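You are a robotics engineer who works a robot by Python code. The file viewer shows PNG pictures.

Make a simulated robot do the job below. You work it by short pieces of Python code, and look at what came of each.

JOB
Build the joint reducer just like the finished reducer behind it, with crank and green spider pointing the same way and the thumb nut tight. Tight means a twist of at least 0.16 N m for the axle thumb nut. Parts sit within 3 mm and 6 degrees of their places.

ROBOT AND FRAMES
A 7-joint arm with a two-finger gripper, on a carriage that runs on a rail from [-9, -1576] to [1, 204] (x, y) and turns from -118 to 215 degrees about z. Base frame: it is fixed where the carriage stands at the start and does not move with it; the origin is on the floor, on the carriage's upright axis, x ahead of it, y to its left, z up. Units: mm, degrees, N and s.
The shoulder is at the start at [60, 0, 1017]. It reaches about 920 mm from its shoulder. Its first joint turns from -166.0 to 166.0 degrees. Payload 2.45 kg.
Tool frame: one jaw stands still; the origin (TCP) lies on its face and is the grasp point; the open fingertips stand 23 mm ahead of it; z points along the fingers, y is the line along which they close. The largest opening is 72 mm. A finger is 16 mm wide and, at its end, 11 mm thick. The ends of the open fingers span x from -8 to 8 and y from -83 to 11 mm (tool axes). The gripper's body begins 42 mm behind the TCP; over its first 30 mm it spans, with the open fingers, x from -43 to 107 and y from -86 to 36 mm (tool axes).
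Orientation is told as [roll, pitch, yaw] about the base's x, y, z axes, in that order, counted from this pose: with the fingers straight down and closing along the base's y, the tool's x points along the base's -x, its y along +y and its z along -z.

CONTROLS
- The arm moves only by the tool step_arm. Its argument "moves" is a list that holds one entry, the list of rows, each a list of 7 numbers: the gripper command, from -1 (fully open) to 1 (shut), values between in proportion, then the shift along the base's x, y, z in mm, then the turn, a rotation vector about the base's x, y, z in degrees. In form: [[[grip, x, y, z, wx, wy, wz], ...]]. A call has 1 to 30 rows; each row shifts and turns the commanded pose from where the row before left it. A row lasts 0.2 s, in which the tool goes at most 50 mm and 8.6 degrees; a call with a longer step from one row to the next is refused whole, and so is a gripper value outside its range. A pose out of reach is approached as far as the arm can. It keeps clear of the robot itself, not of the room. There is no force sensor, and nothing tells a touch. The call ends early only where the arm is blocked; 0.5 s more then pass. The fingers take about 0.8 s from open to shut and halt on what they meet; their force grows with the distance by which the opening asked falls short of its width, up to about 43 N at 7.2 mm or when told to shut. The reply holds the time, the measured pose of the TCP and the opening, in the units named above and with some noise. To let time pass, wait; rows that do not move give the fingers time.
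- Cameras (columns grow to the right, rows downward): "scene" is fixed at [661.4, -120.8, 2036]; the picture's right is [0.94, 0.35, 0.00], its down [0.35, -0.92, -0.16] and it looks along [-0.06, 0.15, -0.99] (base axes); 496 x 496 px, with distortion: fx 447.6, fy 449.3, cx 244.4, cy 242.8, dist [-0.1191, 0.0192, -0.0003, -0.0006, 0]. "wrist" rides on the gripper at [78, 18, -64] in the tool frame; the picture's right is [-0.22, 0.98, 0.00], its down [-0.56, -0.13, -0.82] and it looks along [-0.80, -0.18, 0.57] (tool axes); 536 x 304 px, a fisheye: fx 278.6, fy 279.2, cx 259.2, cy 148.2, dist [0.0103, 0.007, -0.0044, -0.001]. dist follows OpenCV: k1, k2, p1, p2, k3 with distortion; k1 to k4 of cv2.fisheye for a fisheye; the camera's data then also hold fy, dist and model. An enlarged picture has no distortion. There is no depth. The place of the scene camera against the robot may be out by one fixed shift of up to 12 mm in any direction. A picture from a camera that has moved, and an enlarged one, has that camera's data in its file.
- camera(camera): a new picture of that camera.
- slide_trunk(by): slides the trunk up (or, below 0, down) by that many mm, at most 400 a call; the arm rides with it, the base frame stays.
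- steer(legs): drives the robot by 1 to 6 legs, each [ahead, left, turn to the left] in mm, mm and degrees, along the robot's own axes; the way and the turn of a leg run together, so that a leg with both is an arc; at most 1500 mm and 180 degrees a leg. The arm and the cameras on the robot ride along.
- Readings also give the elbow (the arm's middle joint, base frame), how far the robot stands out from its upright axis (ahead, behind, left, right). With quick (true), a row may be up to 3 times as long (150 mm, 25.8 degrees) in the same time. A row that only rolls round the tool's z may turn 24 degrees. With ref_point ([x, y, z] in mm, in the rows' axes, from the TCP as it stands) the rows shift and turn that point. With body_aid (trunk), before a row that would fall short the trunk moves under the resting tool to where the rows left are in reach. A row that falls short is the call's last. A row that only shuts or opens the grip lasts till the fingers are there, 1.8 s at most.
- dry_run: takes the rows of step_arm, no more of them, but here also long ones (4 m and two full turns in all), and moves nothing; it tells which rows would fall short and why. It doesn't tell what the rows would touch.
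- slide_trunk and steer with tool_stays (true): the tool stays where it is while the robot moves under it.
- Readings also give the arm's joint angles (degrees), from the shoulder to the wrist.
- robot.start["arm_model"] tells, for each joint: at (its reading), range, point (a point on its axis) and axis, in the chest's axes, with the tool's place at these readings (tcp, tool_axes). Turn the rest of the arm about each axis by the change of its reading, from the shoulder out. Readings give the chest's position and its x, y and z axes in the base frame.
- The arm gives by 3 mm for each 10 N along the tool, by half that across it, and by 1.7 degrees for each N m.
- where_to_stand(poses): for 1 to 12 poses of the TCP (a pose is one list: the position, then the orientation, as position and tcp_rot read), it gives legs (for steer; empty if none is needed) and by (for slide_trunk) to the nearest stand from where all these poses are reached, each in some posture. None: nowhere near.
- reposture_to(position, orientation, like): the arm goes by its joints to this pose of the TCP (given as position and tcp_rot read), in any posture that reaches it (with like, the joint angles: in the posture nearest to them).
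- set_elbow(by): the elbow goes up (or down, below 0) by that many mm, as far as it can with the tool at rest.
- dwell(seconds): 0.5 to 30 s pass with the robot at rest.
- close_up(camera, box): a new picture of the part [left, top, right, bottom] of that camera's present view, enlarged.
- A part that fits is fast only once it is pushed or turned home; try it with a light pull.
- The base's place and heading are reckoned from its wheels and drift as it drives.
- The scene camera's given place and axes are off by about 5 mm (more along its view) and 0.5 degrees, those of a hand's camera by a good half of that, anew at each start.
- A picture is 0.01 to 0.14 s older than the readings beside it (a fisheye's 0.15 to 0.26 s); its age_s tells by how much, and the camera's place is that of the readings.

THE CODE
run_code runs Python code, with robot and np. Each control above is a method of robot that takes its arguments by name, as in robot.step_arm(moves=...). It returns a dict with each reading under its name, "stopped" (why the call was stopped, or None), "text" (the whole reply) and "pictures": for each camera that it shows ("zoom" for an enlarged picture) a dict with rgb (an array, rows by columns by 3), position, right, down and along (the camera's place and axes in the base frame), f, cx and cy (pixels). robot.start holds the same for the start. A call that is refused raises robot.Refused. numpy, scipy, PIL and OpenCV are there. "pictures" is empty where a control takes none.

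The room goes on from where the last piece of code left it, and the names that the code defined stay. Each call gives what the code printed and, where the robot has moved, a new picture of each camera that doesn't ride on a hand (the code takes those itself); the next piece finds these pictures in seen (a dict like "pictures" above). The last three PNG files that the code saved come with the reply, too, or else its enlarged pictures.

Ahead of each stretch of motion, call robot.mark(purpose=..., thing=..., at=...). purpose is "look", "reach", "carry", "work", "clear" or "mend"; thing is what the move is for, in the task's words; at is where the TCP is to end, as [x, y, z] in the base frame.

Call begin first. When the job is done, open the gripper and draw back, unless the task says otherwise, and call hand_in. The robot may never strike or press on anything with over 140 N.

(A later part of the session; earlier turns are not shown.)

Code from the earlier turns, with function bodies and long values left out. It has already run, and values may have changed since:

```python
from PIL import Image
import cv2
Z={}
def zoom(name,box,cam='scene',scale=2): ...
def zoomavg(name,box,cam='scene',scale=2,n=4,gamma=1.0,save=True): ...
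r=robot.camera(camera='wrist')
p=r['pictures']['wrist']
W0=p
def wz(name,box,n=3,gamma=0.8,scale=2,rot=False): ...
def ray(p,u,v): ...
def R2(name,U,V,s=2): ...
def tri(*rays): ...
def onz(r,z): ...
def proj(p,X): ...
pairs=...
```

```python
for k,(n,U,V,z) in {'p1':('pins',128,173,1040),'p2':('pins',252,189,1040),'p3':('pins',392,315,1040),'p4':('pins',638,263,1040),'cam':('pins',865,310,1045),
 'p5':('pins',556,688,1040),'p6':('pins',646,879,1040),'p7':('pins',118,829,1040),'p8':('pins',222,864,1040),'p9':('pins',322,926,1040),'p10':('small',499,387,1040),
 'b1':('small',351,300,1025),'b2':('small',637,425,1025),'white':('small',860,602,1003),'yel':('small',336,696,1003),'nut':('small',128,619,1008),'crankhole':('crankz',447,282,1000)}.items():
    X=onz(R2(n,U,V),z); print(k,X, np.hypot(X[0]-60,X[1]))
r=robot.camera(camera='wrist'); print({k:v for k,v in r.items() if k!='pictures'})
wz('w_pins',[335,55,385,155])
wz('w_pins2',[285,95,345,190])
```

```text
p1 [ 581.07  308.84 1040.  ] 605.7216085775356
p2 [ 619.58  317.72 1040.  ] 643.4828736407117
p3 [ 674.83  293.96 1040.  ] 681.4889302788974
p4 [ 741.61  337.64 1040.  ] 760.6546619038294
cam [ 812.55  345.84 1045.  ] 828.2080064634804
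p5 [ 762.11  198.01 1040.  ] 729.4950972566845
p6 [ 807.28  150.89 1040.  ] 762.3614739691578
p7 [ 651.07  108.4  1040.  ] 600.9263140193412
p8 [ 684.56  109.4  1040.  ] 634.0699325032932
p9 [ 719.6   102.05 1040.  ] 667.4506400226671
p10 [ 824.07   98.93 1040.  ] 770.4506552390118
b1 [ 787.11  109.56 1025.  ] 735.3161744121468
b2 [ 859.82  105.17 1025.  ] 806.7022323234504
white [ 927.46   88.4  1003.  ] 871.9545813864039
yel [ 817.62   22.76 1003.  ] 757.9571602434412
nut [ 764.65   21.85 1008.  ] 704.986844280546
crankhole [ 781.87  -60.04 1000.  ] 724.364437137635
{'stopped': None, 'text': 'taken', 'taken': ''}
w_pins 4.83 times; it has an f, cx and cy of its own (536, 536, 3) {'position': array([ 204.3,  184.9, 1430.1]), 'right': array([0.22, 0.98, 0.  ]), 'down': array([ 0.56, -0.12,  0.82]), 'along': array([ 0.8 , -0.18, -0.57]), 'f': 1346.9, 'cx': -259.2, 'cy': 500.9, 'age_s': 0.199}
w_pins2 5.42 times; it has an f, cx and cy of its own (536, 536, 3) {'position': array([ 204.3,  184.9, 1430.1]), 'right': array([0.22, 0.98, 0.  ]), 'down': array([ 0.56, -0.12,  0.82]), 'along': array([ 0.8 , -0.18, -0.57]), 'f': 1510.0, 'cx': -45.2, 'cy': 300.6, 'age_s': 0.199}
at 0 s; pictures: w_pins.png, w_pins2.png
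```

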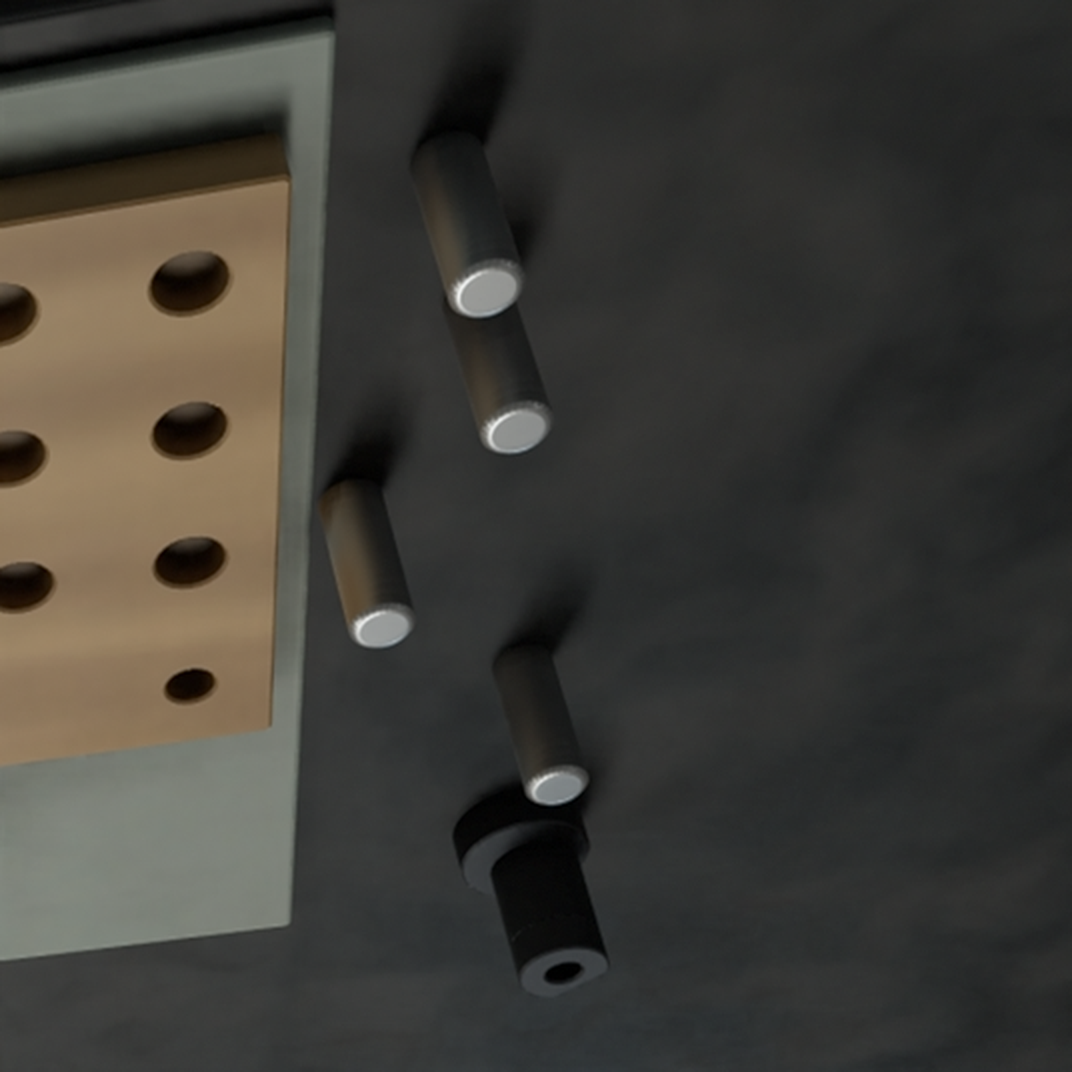

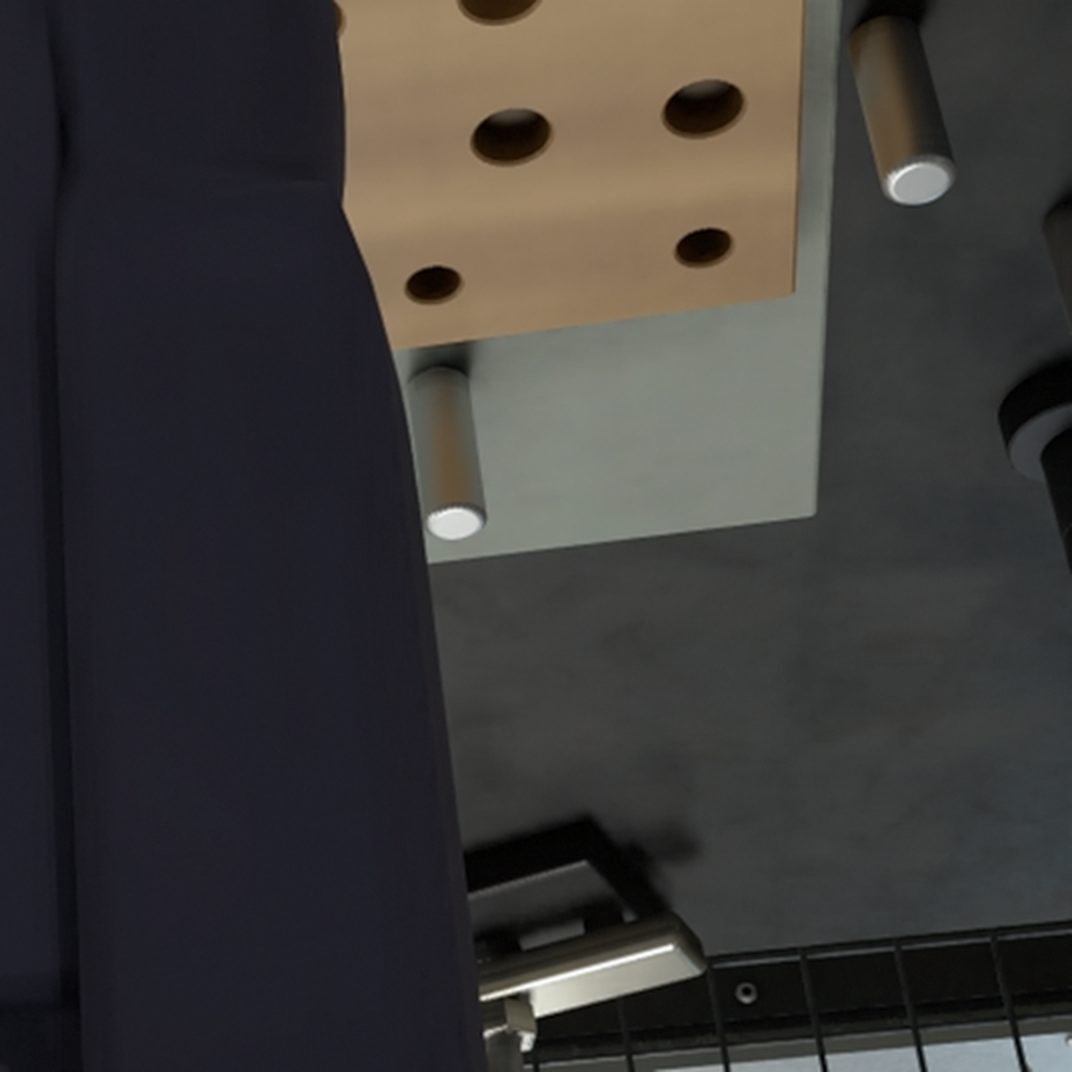

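```python
zoomavg('hand',[0,0,130,130],gamma=0.7)
from scipy.spatial.transform import Rotation as Rot
from scipy.optimize import least_squares
AM=robot.start['arm_model']
R0=np.array([[-1,0,0],[0,1,0],[0,0,-1.]])
def fk(q,chest=np.array([0,0,1017.]),heading=0,allp=False):
    Rm=np.eye(3); t=np.zeros(3); pts=[]
    for i in range(7):
        a=np.array(AM['axis'][i]); a=a/np.linalg.norm(a); p=np.array(AM['point'][i])
        pts.append(Rm@p+t)
        Ri=Rot.from_rotvec(a*np.radians(q[i]-AM['at'][i])).as_matrix()
        t=Rm@(p-Ri@p)+t; Rm=Rm@Ri
    H=Rot.from_euler('z',heading,degrees=True).as_matrix()
    T=H@(Rm@np.array(AM['tcp'])+t)+chest; Rt=H@Rm@np.array(AM['tool_axes']).T
    if allp: return T,Rt,np.array(pts)@H.T+chest
    return T,Rt
def rpy2R(rpy): return Rot.from_euler('xyz',rpy,degrees=True).as_matrix()@R0
def R2rpy(R): return Rot.from_matrix(R@R0.T).as_euler('xyz',degrees=True)
print(fk(robot.start['joint angles']))
def Rtool(yaw,tilt=0,az=0):
    # yaw about z, then lean so that fingers point toward azimuth az by tilt
    ax=np.array([np.sin(np.radians(az)),-np.cos(np.radians(az)),0])
    return Rot.from_rotvec(ax*np.radians(tilt)).as_matrix()@Rot.from_euler('z',yaw,degrees=True).as_matrix()@R0
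print(Rtool(0,30,0))
for pos,R in [([800,0,1020],Rtool(0)),([780,0,1020],Rtool(0)),([770,0,1020],Rtool(0)),([910,85,1012],Rtool(185,50,5)),([910,85,1012],Rtool(185,45,5)),([910,85,1012],Rtool(185,40,5)),([812,345,1040],Rtool(25,20,25))]:
    r=robot.where_to_stand(poses=[list(pos)+list(R2rpy(R))])
    print(pos,R2rpy(R),r['text'])
```

```text
hand 3.38 times; it has an f, cx and cy of its own 1511.4 887.8 880.1
(array([ 282.91,  167.14, 1368.06]), array([[-1., -0.,  0.],
       [-0.,  1.,  0.],
       [-0.,  0., -1.]]))
[[-0.87  0.    0.5 ]
 [ 0.    1.    0.  ]
 [-0.5   0.   -0.87]]
[800, 0, 1020] [0. 0. 0.] legs: None
by: None
[780, 0, 1020] [0. 0. 0.] legs: None
by: None
[770, 0, 1020] [0. 0. 0.] legs: None
by: None
[910, 85, 1012] [  -0.   50. -175.] legs: None
by: None
[910, 85, 1012] [  -0.   45. -175.] legs: None
by: None
[910, 85, 1012] [  -0.   40. -175.] legs: None
by: None
[812, 345, 1040] [  0. -20.  25.] legs: None
by: None
at 0 s; pictures: scene, hand.png
```

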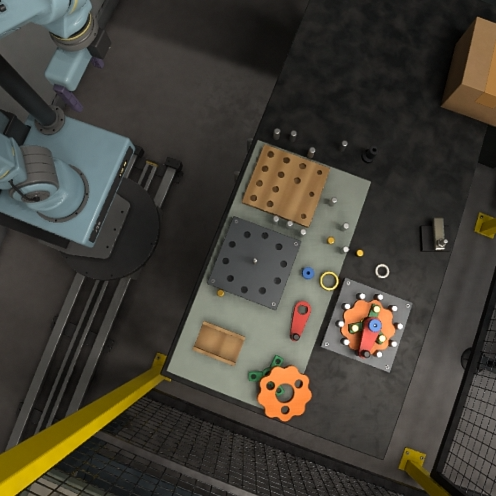

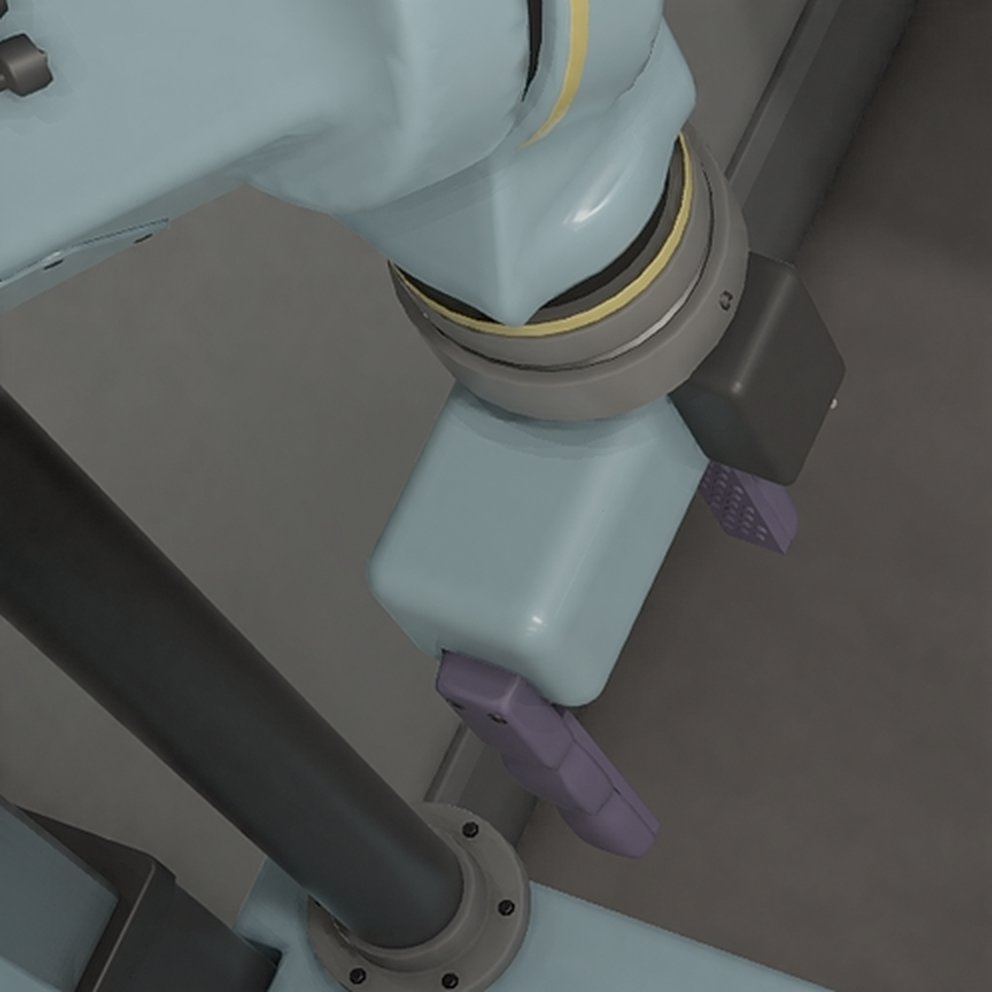

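```python
P0=np.array(robot.start['position']); Rs=rpy2R(robot.start['tcp_rot'])
def dr(pos,R,P=None,Rc=None):
    P=P0 if P is None else P; Rc=Rs if Rc is None else Rc
    rv=Rot.from_matrix(R@Rc.T).as_rotvec(degrees=True)
    r=robot.dry_run(moves=[[[-1]+list(np.array(pos)-P)+list(rv)]])
    return r
for x in [600,700,740,760,780]:
    r=dr([x,0,1020],Rtool(0)); print(x,r['text'])
    print(robot.where_to_stand(poses=[[x,0,1020,0,0,0]])['text'])
print({k:v for k,v in r.items() if k!='text'})
```

```text
600 every row is in reach
legs: []
by: 0.0
700 every row is in reach
legs: []
by: 0.0
740 every row is in reach
legs: None
by: None
760 every row is in reach
legs: None
by: None
780 would fall short: row 1 (row 1: the arm is stretched; short by 13.0 mm and 0.0 degrees; the last pose is in reach with the trunk moved by 50.0 mm; with body_aid the robot looks for a place from which the rows are in reach)
legs: None
by: None
{'stopped': None, 'would fall short': 'row 1 (row 1: the arm is stretched; short by 13.0 mm and 0.0 degrees; the last pose is in reach with the trunk moved by 50.0 mm; with body_aid the robot looks for a place from which the rows are in reach)', 'pictures': {}}
at 0 s; pictures: scene
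```

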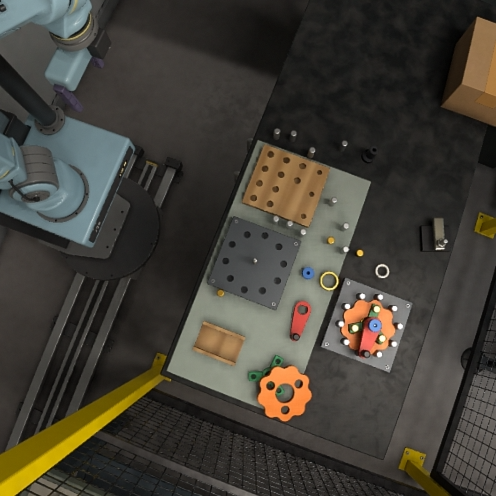

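```python
from scipy.ndimage import map_coordinates, gaussian_filter, gaussian_filter1d
SC=robot.start['pictures']['scene']
def rawproj(p,X):
    X=np.atleast_2d(np.asarray(X,float)); M=np.array([p['right'],p['down'],p['along']]); c=(X-p['position'])@M.T
    k=p['dist']
    if p['model']=='fisheye':
        rr=np.hypot(c[:,0],c[:,1]); th=np.arctan2(rr,c[:,2]); td=th*(1+k[0]*th**2+k[1]*th**4+k[2]*th**6+k[3]*th**8)
        x=td*c[:,0]/np.maximum(rr,1e-9); y=td*c[:,1]/np.maximum(rr,1e-9)
    else:
        x=c[:,0]/c[:,2]; y=c[:,1]/c[:,2]; r2=x*x+y*y; s=1+k[0]*r2+k[1]*r2*r2; x=x*s; y=y*s
    return np.stack([p['cx']+p['f']*x,p['cy']+p['fy']*y],-1)
def orth(p):
    M=np.array([p['right'],p['down'],p['along']]).T; U,_,Vt=np.linalg.svd(M); return U@Vt
def corrected(p,c):
    # c: 6 numbers: translation (mm) and rotation vector (deg), both in the camera's own axes
    M=orth(p); q=dict(p); q['position']=np.array(p['position'],float)+M@c[:3]
    M=M@Rot.from_rotvec(np.radians(c[3:])).as_matrix(); q['right'],q['down'],q['along']=M.T
    return q
def snap(cam,box,n=1):
    acc=[]
    for i in range(n):
        p=robot.close_up(camera=cam, box=[float(b) for b in box])['pictures']['zoom']; acc.append(p['rgb'].astype(np.float32))
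    p=dict(p); p['avg']=np.mean(acc,0); return p
def boxfor(raw,X,rad,minsz=60):
    X=np.asarray(X,float); H,W=raw['rgb'].shape[:2]
    uv=rawproj(raw,X+rad*np.vstack([np.eye(3),-np.eye(3)])); c=rawproj(raw,X)[0]
    if not(3<c[0]<W-3 and 3<c[1]<H-3): return None
    s=max(minsz/2,np.abs(uv-c).max()); s=min(s,H/2-1)
    cx=np.clip(c[0],s,W-s); cy=np.clip(c[1],s,H-s)
    return [cx-s,cy-s,cx+s,cy+s]
def basis(n):
    n=np.asarray(n,float); n=n/np.linalg.norm(n); a=np.array([1.,0,0])-n*n[0]; a/=np.linalg.norm(a); return a,np.cross(n,a),n
def chan(p,w=(1/3,1/3,1/3)): return p['avg']@np.array(w,np.float32)
def fitcirc(p,C,r,pol,sr=1.5,n=(0,0,1),w=(1/3,1/3,1/3),arc=None,it=3,fixr=False,sig=1.0,N=90,gam=None):
    # pol +1: brighter outside, -1: brighter inside, 0: either
    a,b,n=basis(n); C=np.array(C,float); G=chan(p,w)
    if gam: G=np.maximum(G,0)**gam
    G=gaussian_filter(G,sig)
    th=np.linspace(0,2*np.pi,N,endpoint=False) if arc is None else np.radians(np.linspace(arc[0],arc[1],N))
    U=np.cos(th)[:,None]*a+np.sin(th)[:,None]*b
    for k in range(it):
        s=np.linspace(-sr,sr,61); X=C+U[:,None,:]*(r+s)[None,:,None]; uv=proj(p,X)
        I=map_coordinates(G,[uv[...,1],uv[...,0]],order=1,mode='nearest'); D=np.gradient(gaussian_filter1d(I,1.0,axis=1),axis=1)
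        D=np.abs(D) if pol==0 else D*pol
        j=D[:,1:-1].argmax(1)+1; i=np.arange(N); d0,d1,d2=D[i,j-1],D[i,j],D[i,j+1]
        off=np.clip(0.5*(d0-d2)/np.minimum(d0-2*d1+d2,-1e-9),-1,1); rr=r+s[j]+off*(s[1]-s[0])
        pts=np.stack([rr*np.cos(th),rr*np.sin(th)],1); ok=d1>0.2*np.percentile(d1,70)
        if ok.sum()<8: return C,r,9,0
        f=(lambda x:np.hypot(*(pts[ok]-x[:2]).T)-r) if fixr else (lambda x:np.hypot(*(pts[ok]-x[:2]).T)-x[2])
        o=least_squares(f,[0,0] if fixr else [0,0,r],loss='cauchy',f_scale=0.12)
        C=C+a*o.x[0]+b*o.x[1]
        if not fixr: r=o.x[2]
        sr=max(sr*0.5,0.5)
    e=np.abs(o.fun); return C,r,float(np.median(e)),float((e<0.25).sum()/N)
def findcirc(p,C,r,pol,rng=6,step=0.4,n=(0,0,1),w=(1/3,1/3,1/3),d=0.5,arc=None):
    a,b,n=basis(n); G=gaussian_filter(chan(p,w),1.5); g=np.arange(-rng,rng+.01,step); gx,gy=np.meshgrid(g,g)
    Cs=np.asarray(C,float)+gx.reshape(-1,1)*a+gy.reshape(-1,1)*b
    th=np.linspace(0,2*np.pi,36,endpoint=False) if arc is None else np.radians(np.linspace(arc[0],arc[1],36))
    U=np.cos(th)[:,None]*a+np.sin(th)[:,None]*b
    def S(rr):
        uv=proj(p,Cs[:,None,:]+U[None]*rr); return map_coordinates(G,[uv[...,1],uv[...,0]],order=1,mode='nearest')
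    D=S(r+d)-S(r-d); D=np.abs(D) if pol==0 else D*pol
    sc=(np.sign(D)*np.sqrt(np.abs(D))).mean(1); return Cs[sc.argmax()]
def circpts(C,r,n=(0,0,1),N=72):
    a,b,n=basis(n); th=np.linspace(0,2*np.pi,N+1); return np.asarray(C,float)+r*(np.cos(th)[:,None]*a+np.sin(th)[:,None]*b)
def draw(p,curves=(),scale=2,gamma=0.75,cols=((255,0,0),(0,255,0),(0,255,255),(255,0,255))):
    a=p['avg'] if 'avg' in p else p['rgb']
    im=cv2.resize((255*(a/255.)**gamma).clip(0,255).astype(np.uint8),None,fx=scale,fy=scale,interpolation=cv2.INTER_CUBIC)
    for i,c in enumerate(curves):
        uv=((rawproj(p,c) if 'model' in p else proj(p,c))+0.5)*scale-0.5
        if np.abs(uv).max()<1e5: cv2.polylines(im,[np.round(uv*16).astype(np.int32)],False,cols[i%len(cols)],1,cv2.LINE_AA,4)
    return im
def save(name,ims,ncol=None):
    if not isinstance(ims,list): ims=[ims]
    ncol=ncol or len(ims); h=max(i.shape[0] for i in ims); w=max(i.shape[1] for i in ims); nr=-(-len(ims)//ncol)
    out=np.zeros((nr*h,ncol*w,3),np.uint8)
    for k,i in enumerate(ims): out[k//ncol*h:k//ncol*h+i.shape[0],k%ncol*w:k%ncol*w+i.shape[1]]=i
    Image.fromarray(out).save(name+'.png')
# feature list: name -> [X, r, pol]
F={}
c0=onz(R2('base',490,499),1010)
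for k in range(10):
    a=np.radians(18+36*k); F['h%d'%k]=[c0+68*np.array([np.cos(a),np.sin(a),0]),7.7,1]
for k,(n,U,V) in {'p1':('pins',128,173),'p2':('pins',252,189),'p3':('pins',392,315),'p4':('pins',638,263),'p5':('pins',556,688),'p6':('pins',646,879),'p7':('pins',118,829),'p8':('pins',222,864),'p9':('pins',322,926),'p10':('small',499,387)}.items():
    F[k]=[onz(R2(n,U,V),1040),5.4,-1]
for k,(n,U,V) in {'r0':('pins',79,352),'r1':('pins',199,395),'r2':('pins',318,438),'r4':('pins',37,459),'r5':('pins',157,503),'r6':('pins',277,546),'r7':('pins',115,612),'r8':('pins',73,722)}.items():
    F[k]=[onz(R2(n,U,V),1010),7.7,1]
for k,(n,U,V) in {'q0':('pins',445,485),'q1':('pins',384,648),'q2':('pins',323,813)}.items():
    F[k]=[onz(R2(n,U,V),1010),5.8,1]
for k,(n,U,V) in {'b1':('small',351,300),'b2':('small',637,425),'b3':('base',153,801)}.items():
    F[k]=[onz(R2(n,U,V),1025),6.3,-1]
F['ax']=[onz(R2('base',495,468),1069),2.1,-1]
for k,(n,U,V) in {'s0':('base',309,95),'s1':('base',78,681),'s2':('base',898,315),'s3':('base',678,912),'t0':('ref',290,83),'t1':('ref',87,666),'t2':('ref',871,304),'t3':('ref',680,897)}.items():
    F[k]=[onz(R2(n,U,V),1012),3.6,-1]
ims=[]; SP={}
for k,(X,r,pol) in F.items():
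    p=snap('scene',boxfor(SC,X,12,40),2); SP[k]=p
    C=findcirc(p,X,r,pol,rng=2); C,rr,e,q=fitcirc(p,C,r,pol,sr=1.0,sig=1.5); F[k][0]=C
    print(k,C,round(rr,2),round(e,2),round(q,2))
    ims.append(draw(p,[circpts(C,rr)],scale=1)[148:348,148:348])
save('feat',ims,8)
```

```text
h0 [ 704.12   21.43 1010.  ] 8.17 0.03 1.0
h1 [ 679.9    55.08 1010.  ] 8.18 0.03 0.91
h2 [ 640.67   67.7  1010.  ] 7.77 0.11 0.8
h3 [ 601.36   55.03 1010.  ] 7.76 0.09 0.78
h4 [ 576.89   21.68 1010.  ] 7.75 0.08 0.82
h5 [ 576.72  -19.75 1010.  ] 7.76 0.08 0.71
h6 [ 601.1   -53.31 1010.  ] 7.82 0.08 0.73
h7 [ 639.93  -66.04 1010.  ] 8.13 0.03 0.99
h8 [ 679.37  -53.43 1010.  ] 8.15 0.02 1.0
h9 [ 703.93  -20.02 1010.  ] 8.18 0.03 1.0
p1 [ 582.47  308.76 1040.  ] 6.06 0.12 0.73
p2 [ 621.16  317.85 1040.  ] 6.07 0.13 0.64
p3 [ 675.82  293.54 1040.  ] 5.8 0.17 0.63
p4 [ 742.28  337.41 1040.  ] 5.81 0.13 0.64
p5 [ 762.59  197.67 1040.  ] 5.67 0.12 0.74
p6 [ 807.6   150.19 1040.  ] 5.6 0.12 0.74
p7 [ 651.46  108.01 1040.  ] 5.73 0.14 0.79
p8 [ 685.14  108.97 1040.  ] 5.71 0.11 0.79
p9 [ 720.07  101.7  1040.  ] 5.63 0.11 0.71
p10 [ 824.19   98.55 1040.  ] 5.56 0.1 0.82
r0 [ 585.    258.69 1010.  ] 7.98 0.06 0.93
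r1 [ 626.11  258.57 1010.  ] 7.99 0.05 0.92
r2 [ 667.16  258.44 1010.  ] 8.02 0.08 0.89
r4 [ 584.95  220.03 1010.  ] 7.97 0.06 0.97
r5 [ 625.93  219.93 1010.  ] 7.98 0.05 0.94
r6 [ 666.93  219.79 1010.  ] 8.04 0.08 0.84
r7 [ 625.76  181.35 1010.  ] 7.98 0.05 0.92
r8 [ 625.69  142.7  1010.  ] 7.99 0.06 0.91
q0 [ 710.35  258.29 1010.  ] 5.98 0.07 0.86
q1 [ 710.14  200.55 1010.  ] 5.99 0.08 0.89
q2 [ 709.83  142.9  1010.  ] 5.96 0.06 0.89
b1 [ 787.49  109.4  1025.  ] 6.91 0.1 0.76
b2 [ 860.05  105.28 1025.  ] 6.83 0.1 0.78
b3 [ 593.18  -93.19 1025.  ] 7.04 0.1 0.78
ax [ 639.98    0.58 1069.  ] 2.01 0.02 1.0
s0 [ 566.31   75.51 1012.  ] 3.82 0.07 0.73
s1 [ 565.87  -73.03 1012.  ] 3.75 0.02 1.0
s2 [ 714.79   75.02 1012.  ] 3.76 0.01 1.0
s3 [ 714.23  -73.62 1012.  ] 3.77 0.02 1.0
t0 [ 858.91   32.33 1012.  ] 3.73 0.02 1.0
t1 [ 858.21 -115.45 1012.  ] 3.74 0.02 1.0
t2 [1006.72   31.78 1012.  ] 3.74 0.02 1.0
t3 [1005.87 -116.04 1012.  ] 3.74 0.02 1.0
at 0 s; pictures: feat.png
```

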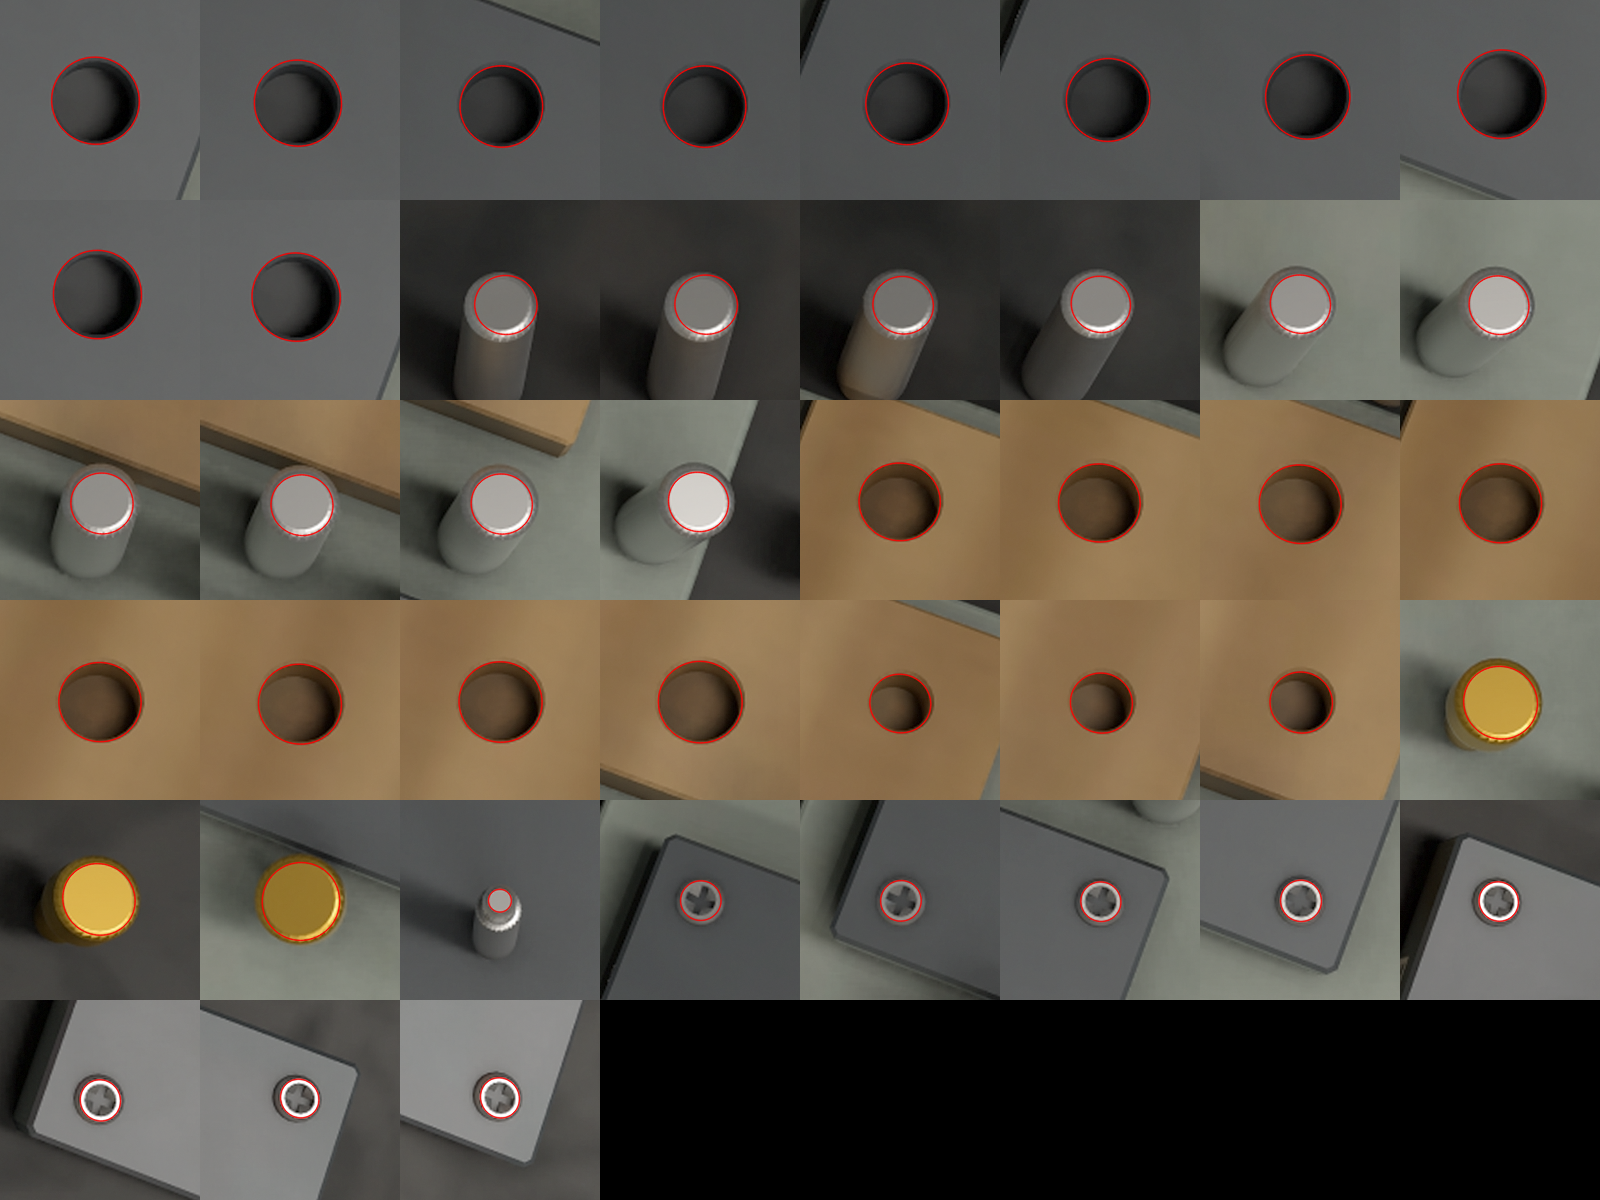

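```python
def fitc(p,C,r,mode,sr=1.2,n=(0,0,1),arc=None,it=3,fixr=False,sig=1.2,N=90,frac=0.25,gam=0.6):
    # mode 'in': first edge met going outward from the inside; 'out': first met going inward; 'max': strongest
    a,b,n=basis(n); C=np.array(C,float)
    key=('G',sig,gam)
    if key not in p: p[key]=[gaussian_filter(255*(np.maximum(p['avg'][...,c],0)/255)**gam,sig) for c in range(3)]
    G=p[key]
    if arc is None: th=np.linspace(0,2*np.pi,N,endpoint=False)
    else:
        arcs=arc if hasattr(arc[0],'__len__') else [arc]
        th=np.radians(np.concatenate([np.linspace(a_[0],a_[1],N//len(arcs)) for a_ in arcs]))
    N=len(th); U=np.cos(th)[:,None]*a+np.sin(th)[:,None]*b; H,W=G[0].shape
    for k in range(it):
        s=np.linspace(-sr,sr,61)
        if mode=='out': s=s[::-1]
        X=C+U[:,None,:]*(r+s)[None,:,None]; uv=proj(p,X)
        ins=((uv[...,0]>1)&(uv[...,0]<W-2)&(uv[...,1]>1)&(uv[...,1]<H-2)).all(1)
        I=np.stack([map_coordinates(g,[uv[...,1],uv[...,0]],order=1,mode='nearest') for g in G],-1)
        D=np.linalg.norm(np.gradient(gaussian_filter1d(I,1.5,axis=1),axis=1),axis=-1)
        pk=(D[:,1:-1]>=D[:,:-2])&(D[:,1:-1]>D[:,2:])
        if mode=='max': j=(D[:,1:-1]*pk).argmax(1)+1; ok=pk.any(1)
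        else:
            thr=np.maximum(frac*np.minimum(D.max(1),np.median(D.max(1))),0.12*np.median(D.max(1)))[:,None]; g_=pk&(D[:,1:-1]>thr); j=g_.argmax(1)+1; ok=g_.any(1)
        i=np.arange(N); d0,d1,d2=D[i,j-1],D[i,j],D[i,j+1]
        off=np.clip(0.5*(d0-d2)/np.minimum(d0-2*d1+d2,-1e-9),-1,1); rr=r+s[j]+off*(s[1]-s[0])
        pts=np.stack([rr*np.cos(th),rr*np.sin(th)],1); ok&=ins&(d1>0.1*np.median(d1))
        if ok.sum()<8: return C,r,9,0
        f=(lambda x:np.hypot(*(pts[ok]-x[:2]).T)-r) if fixr else (lambda x:np.hypot(*(pts[ok]-x[:2]).T)-x[2])
        o=least_squares(f,[0,0] if fixr else [0,0,r],loss='soft_l1',f_scale=0.2)
        o=least_squares(f,o.x,loss='cauchy',f_scale=0.08)
        C=C+a*o.x[0]+b*o.x[1]
        if not fixr: r=o.x[2]
        sr=max(sr*0.7,0.6)
    e=np.abs(o.fun); return C,r,float(np.median(e)),float((e<0.2).sum()/N)
def kind(k):
    if k[0]=='h': return 8.15,'out'
    if k[0]=='p': return 5.45,'in'
    if k[0]=='r': return 8.6,'out'
    if k[0]=='q': return 6.6,'out'
    if k[0]=='b': return 6.5,'in'
    if k=='ax': return 2.0,'max'
    return 3.75,'max'
ims=[]
for k,(X,r,pol) in F.items():
    p=SP[k]; r,mode=kind(k)
    C,rr,e,q=fitc(p,X,r,mode,sr=1.0 if mode!='max' else 0.5,sig=1.5); F[k][0]=C
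    print(k,C,round(rr,2),round(e,2),round(q,2))
    ims.append(draw(p,[circpts(C,rr)],scale=1)[148:348,148:348])
save('feat',ims,8)
```

```text
h0 [ 704.09   21.43 1010.  ] 8.16 0.03 1.0
h1 [ 679.87   55.09 1010.  ] 8.15 0.04 0.94
h2 [ 640.4    68.11 1010.  ] 8.11 0.06 0.74
h3 [ 601.38   55.06 1010.  ] 7.74 0.19 0.53
h4 [ 576.78   21.69 1010.  ] 7.67 0.09 0.58
h5 [ 576.64  -19.78 1010.  ] 7.72 0.17 0.53
h6 [ 600.7   -53.15 1010.  ] 8.11 0.05 0.8
h7 [ 639.9   -66.04 1010.  ] 8.11 0.03 0.92
h8 [ 679.35  -53.43 1010.  ] 8.13 0.03 1.0
h9 [ 703.91  -20.02 1010.  ] 8.16 0.02 1.0
p1 [ 581.35  309.17 1040.  ] 5.89 0.12 0.57
p2 [ 620.68  318.33 1040.  ] 5.8 0.13 0.59
p3 [ 675.32  294.   1040.  ] 5.2 0.04 0.86
p4 [ 741.78  337.86 1040.  ] 5.22 0.05 0.84
p5 [ 762.2   198.13 1040.  ] 5.19 0.04 0.86
p6 [ 807.21  150.63 1040.  ] 5.17 0.06 0.83
p7 [ 651.05  108.53 1040.  ] 5.2 0.04 0.89
p8 [ 684.76  109.51 1040.  ] 5.19 0.04 0.9
p9 [ 719.65  102.12 1040.  ] 5.2 0.05 0.84
p10 [ 823.82   98.97 1040.  ] 5.18 0.07 0.77
r0 [ 584.95  258.74 1010.  ] 7.92 0.05 0.89
r1 [ 626.06  258.59 1010.  ] 7.94 0.05 0.84
r2 [ 667.18  258.51 1010.  ] 8.0 0.08 0.64
r4 [ 584.85  220.07 1010.  ] 7.9 0.05 0.9
r5 [ 625.86  219.98 1010.  ] 7.91 0.06 0.89
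r6 [ 667.11  219.83 1010.  ] 8.14 0.12 0.61
r7 [ 625.68  181.38 1010.  ] 7.91 0.05 0.91
r8 [ 625.59  142.76 1010.  ] 7.9 0.05 0.86
q0 [ 710.27  258.32 1010.  ] 5.92 0.06 0.86
q1 [ 710.4   200.56 1010.  ] 6.17 0.14 0.57
q2 [ 709.98  143.42 1010.  ] 6.27 0.13 0.62
b1 [ 787.11  109.78 1025.  ] 6.53 0.05 0.87
b2 [ 859.75  105.72 1025.  ] 6.45 0.06 0.81
b3 [ 592.71  -92.87 1025.  ] 6.55 0.04 0.9
ax [ 639.98    0.58 1069.  ] 2.02 0.02 1.0
s0 [ 566.54   75.23 1012.  ] 4.14 0.07 0.71
s1 [ 565.86  -73.03 1012.  ] 3.77 0.02 0.89
s2 [ 714.79   75.02 1012.  ] 3.77 0.02 1.0
s3 [ 714.23  -73.62 1012.  ] 3.78 0.02 1.0
t0 [ 858.92   32.31 1012.  ] 3.75 0.02 1.0
t1 [ 858.21 -115.45 1012.  ] 3.76 0.02 1.0
t2 [1006.71   31.78 1012.  ] 3.76 0.02 1.0
t3 [1005.86 -116.04 1012.  ] 3.75 0.02 1.0
at 0 s; pictures: feat.png
```

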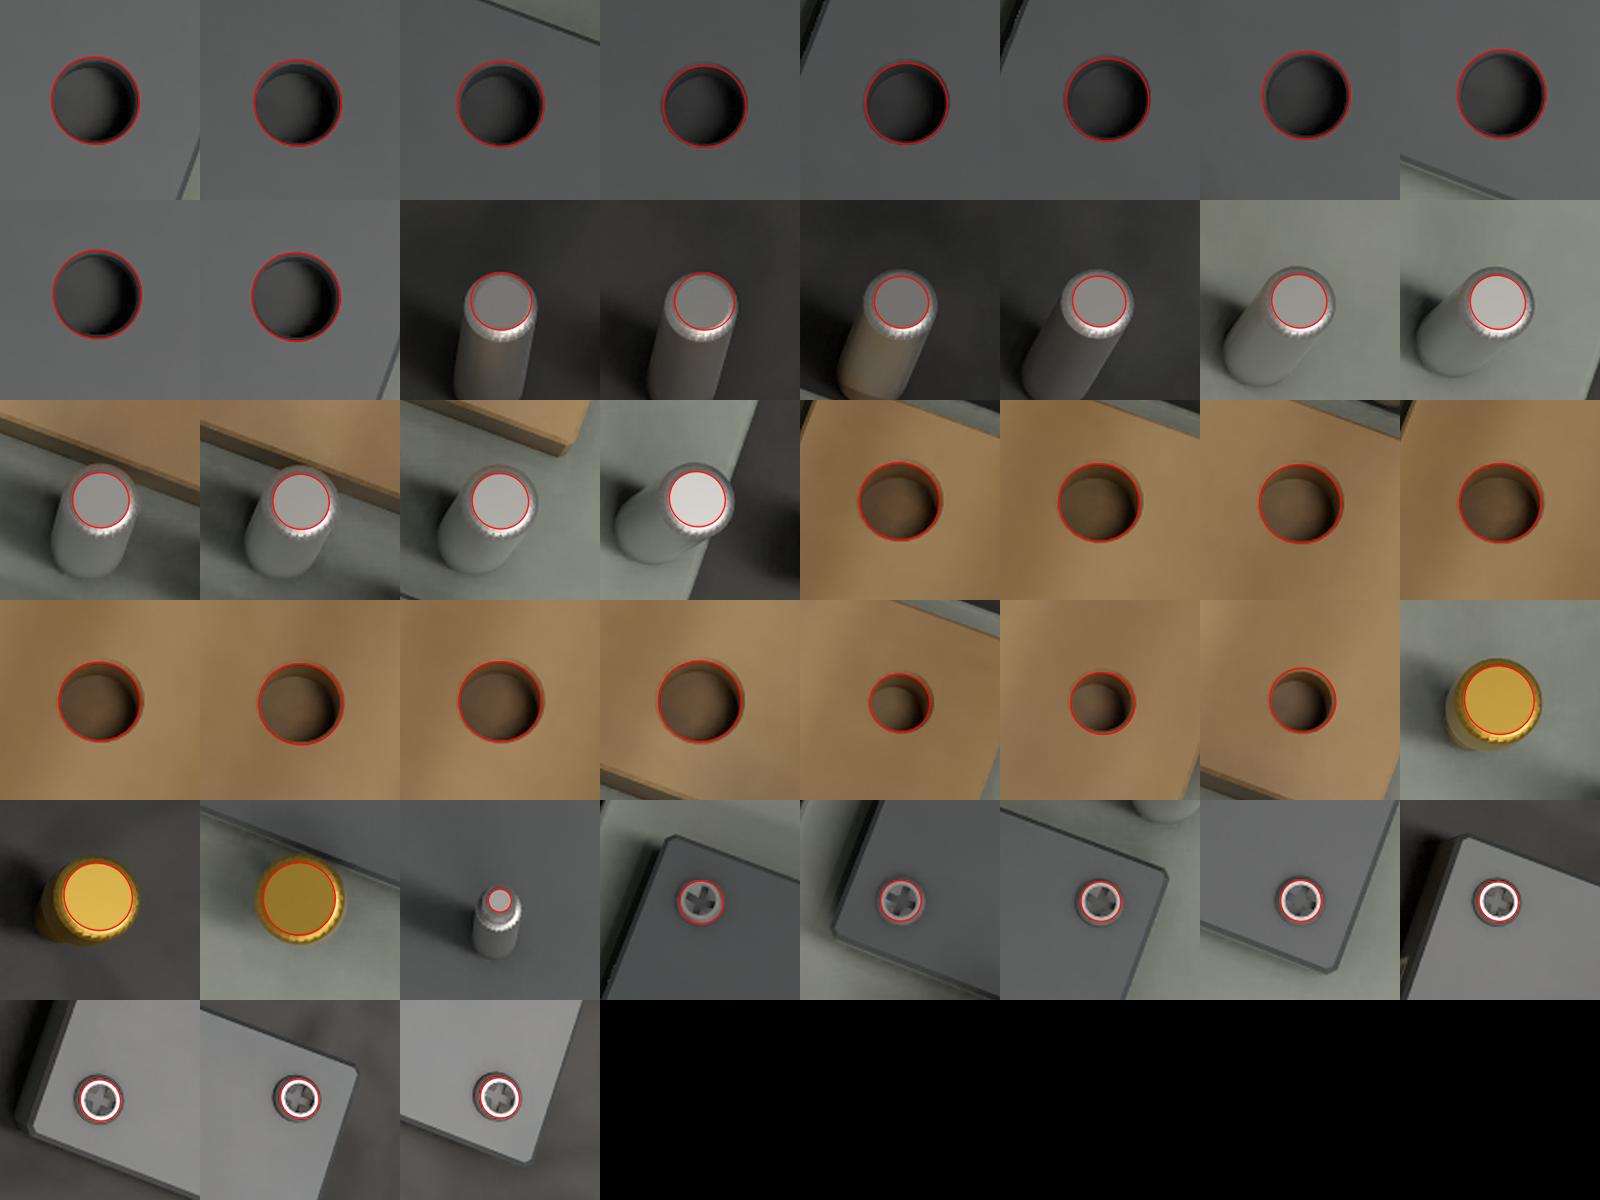

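```python
for k in ['p1','p2']:
    C,rr,e,q=fitc(SP[k],F[k][0]+[0.3,0,0],5.2,'in',sr=0.6,fixr=True,sig=1.5,frac=0.1); print(k,C,e,q); F[k][0]=C
for k,X in {'h3':[600.9,55.35],'h4':[576.4,21.9],'h5':[576.3,-19.6]}.items():
    C,rr,e,q=fitc(SP[k],X+[1010],8.14,'out',sr=0.4,fixr=True,sig=1.5,frac=0.1,it=1); print(k,C,e,q); F[k][0]=C
C,rr,e,q=fitcirc(SP['s0'],F['s0'][0],3.75,-1,sr=0.5,fixr=True); print(C,e,q); F['s0'][0]=C
OBS=[]  # (view, name, unit ray in the camera's own axes, sigma mm)
VIEWS={'S':dict(pos=np.array(SC['position'],float),M=orth(SC),kind='scene')}
def addview(name,p): VIEWS[name]=dict(pos=np.array(p['position'],float),M=orth(p),kind='wrist')
def addobs(view,name,pc,C,sg):
    # pc: the (corrected) picture in which C was fitted
    M=np.array([pc['right'],pc['down'],pc['along']]); d=M@(np.asarray(C)-pc['position']); OBS.append((view,name,d/np.linalg.norm(d),sg))
for k in F: addobs('S',k,SP[k],F[k][0],0.08 if k[0] in 'hsta' else 0.12)
addview('W0',W0)
ims=[]; tmp={}
for k in ['h%d'%i for i in range(10)]+['s0','s1','s2','s3','t0','t1','ax','b3','p1','p2','p3','p4','p5','r0','r1','r2','r4','r5','r6','q0','q1']:
    X=F[k][0]+np.array([-1.,-9,0])
    if k[0]=='t': X=X+[0,-2,-9]
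    p=snap('wrist',boxfor(W0,X,15,60),2); r,mode=kind(k)
    if k[0]=='p': r=5.2
    if k[0] in 'rq': r-=0.7; mode='max'
    C=findcirc(p,X,r,1 if k[0] in 'hrq' else -1,rng=9)
    C,rr,e,q=fitc(p,C,r,mode,sr=1.0 if mode!='max' else 0.6,sig=1.0,fixr=True); tmp[k]=(p,C,q)
    print(k,C-F[k][0],round(rr,2),round(e,2),round(q,2))
    u,v=proj(p,C).astype(int); im=draw(p,[circpts(C,rr)],scale=2); u=np.clip(2*u,100,970); v=np.clip(2*v,100,970)
    ims.append(im[v-100:v+100,u-100:u+100])
save('feat',ims,8)
```

```text
p1 [ 581.67  308.51 1040.  ] 0.0612565731581296 0.6444444444444445
p2 [ 620.42  317.63 1040.  ] 0.08112014654648592 0.7111111111111111
h3 [ 601.03   55.41 1010.  ] 0.06514506621716443 0.7111111111111111
h4 [ 576.44   22.02 1010.  ] 0.06946802632968563 0.6888888888888889
h5 [ 576.28  -19.44 1010.  ] 0.08752655314561952 0.6666666666666666
[ 566.23   75.58 1012.  ] 0.039604170585350706 0.8777777777777778
h0 [ -5.06 -10.14   0.  ] 8.15 0.24 0.47
h1 [ -4.6  -10.31   0.  ] 8.15 0.18 0.52
h2 [ -3.03 -10.51   0.  ] 8.15 0.26 0.42
h3 [ -1.97 -10.86   0.  ] 8.15 0.17 0.5
h4 [ -1.31 -10.16   0.  ] 8.15 0.25 0.44
h5 [-1.41 -9.14  0.  ] 8.15 0.33 0.44
h6 [-2.71 -7.6   0.  ] 8.15 0.29 0.46
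h7 [-3.67 -7.35  0.  ] 8.15 0.24 0.48
h8 [-4.14 -7.39  0.  ] 8.15 0.28 0.42
h9 [-5.85 -9.23  0.  ] 8.15 0.27 0.34
s0 [ -1.1  -10.91   0.  ] 3.75 0.05 1.0
s1 [-1.59 -7.35  0.  ] 3.75 0.06 0.98
s2 [ -5.36 -11.08   0.  ] 3.75 0.11 0.73
s3 [-5.66 -7.22  0.  ] 3.75 0.12 0.64
t0 [ -5.47 -10.13  -9.  ] 3.75 0.19 0.52
t1 [-5.35 -7.64 -9.  ] 3.75 0.14 0.6
ax [-4.07 -8.18  0.  ] 2.0 0.07 0.9
b3 [-5.39 -4.61  0.  ] 6.5 0.35 0.44
p1 [-1.43 -3.58  0.  ] 5.2 0.34 0.39
p2 [-6.69 -0.65  0.  ] 5.2 0.38 0.36
p3 [ 7.83 -5.45  0.  ] 5.2 0.29 0.43
p4 [ 6.62 -5.72  0.  ] 5.2 0.32 0.39
p5 [ -7.76 -14.24   0.  ] 5.2 0.17 0.41
r0 [ -5.53 -14.81   0.  ] 7.9 0.3 0.33
r1 [ -6.98 -14.91   0.  ] 7.9 0.3 0.34
r2 [ -8.32 -15.     0.  ] 7.9 0.3 0.37
r4 [ -5.86 -13.56   0.  ] 7.9 0.28 0.42
r5 [ -6.94 -13.67   0.  ] 7.9 0.32 0.33
r6 [ -8.41 -13.7    0.  ] 7.9 0.28 0.33
q0 [ -9.5  -14.98   0.  ] 5.9 0.21 0.49
q1 [ -9.99 -13.01   0.  ] 5.9 0.17 0.52
at 0 s; pictures: feat.png
```

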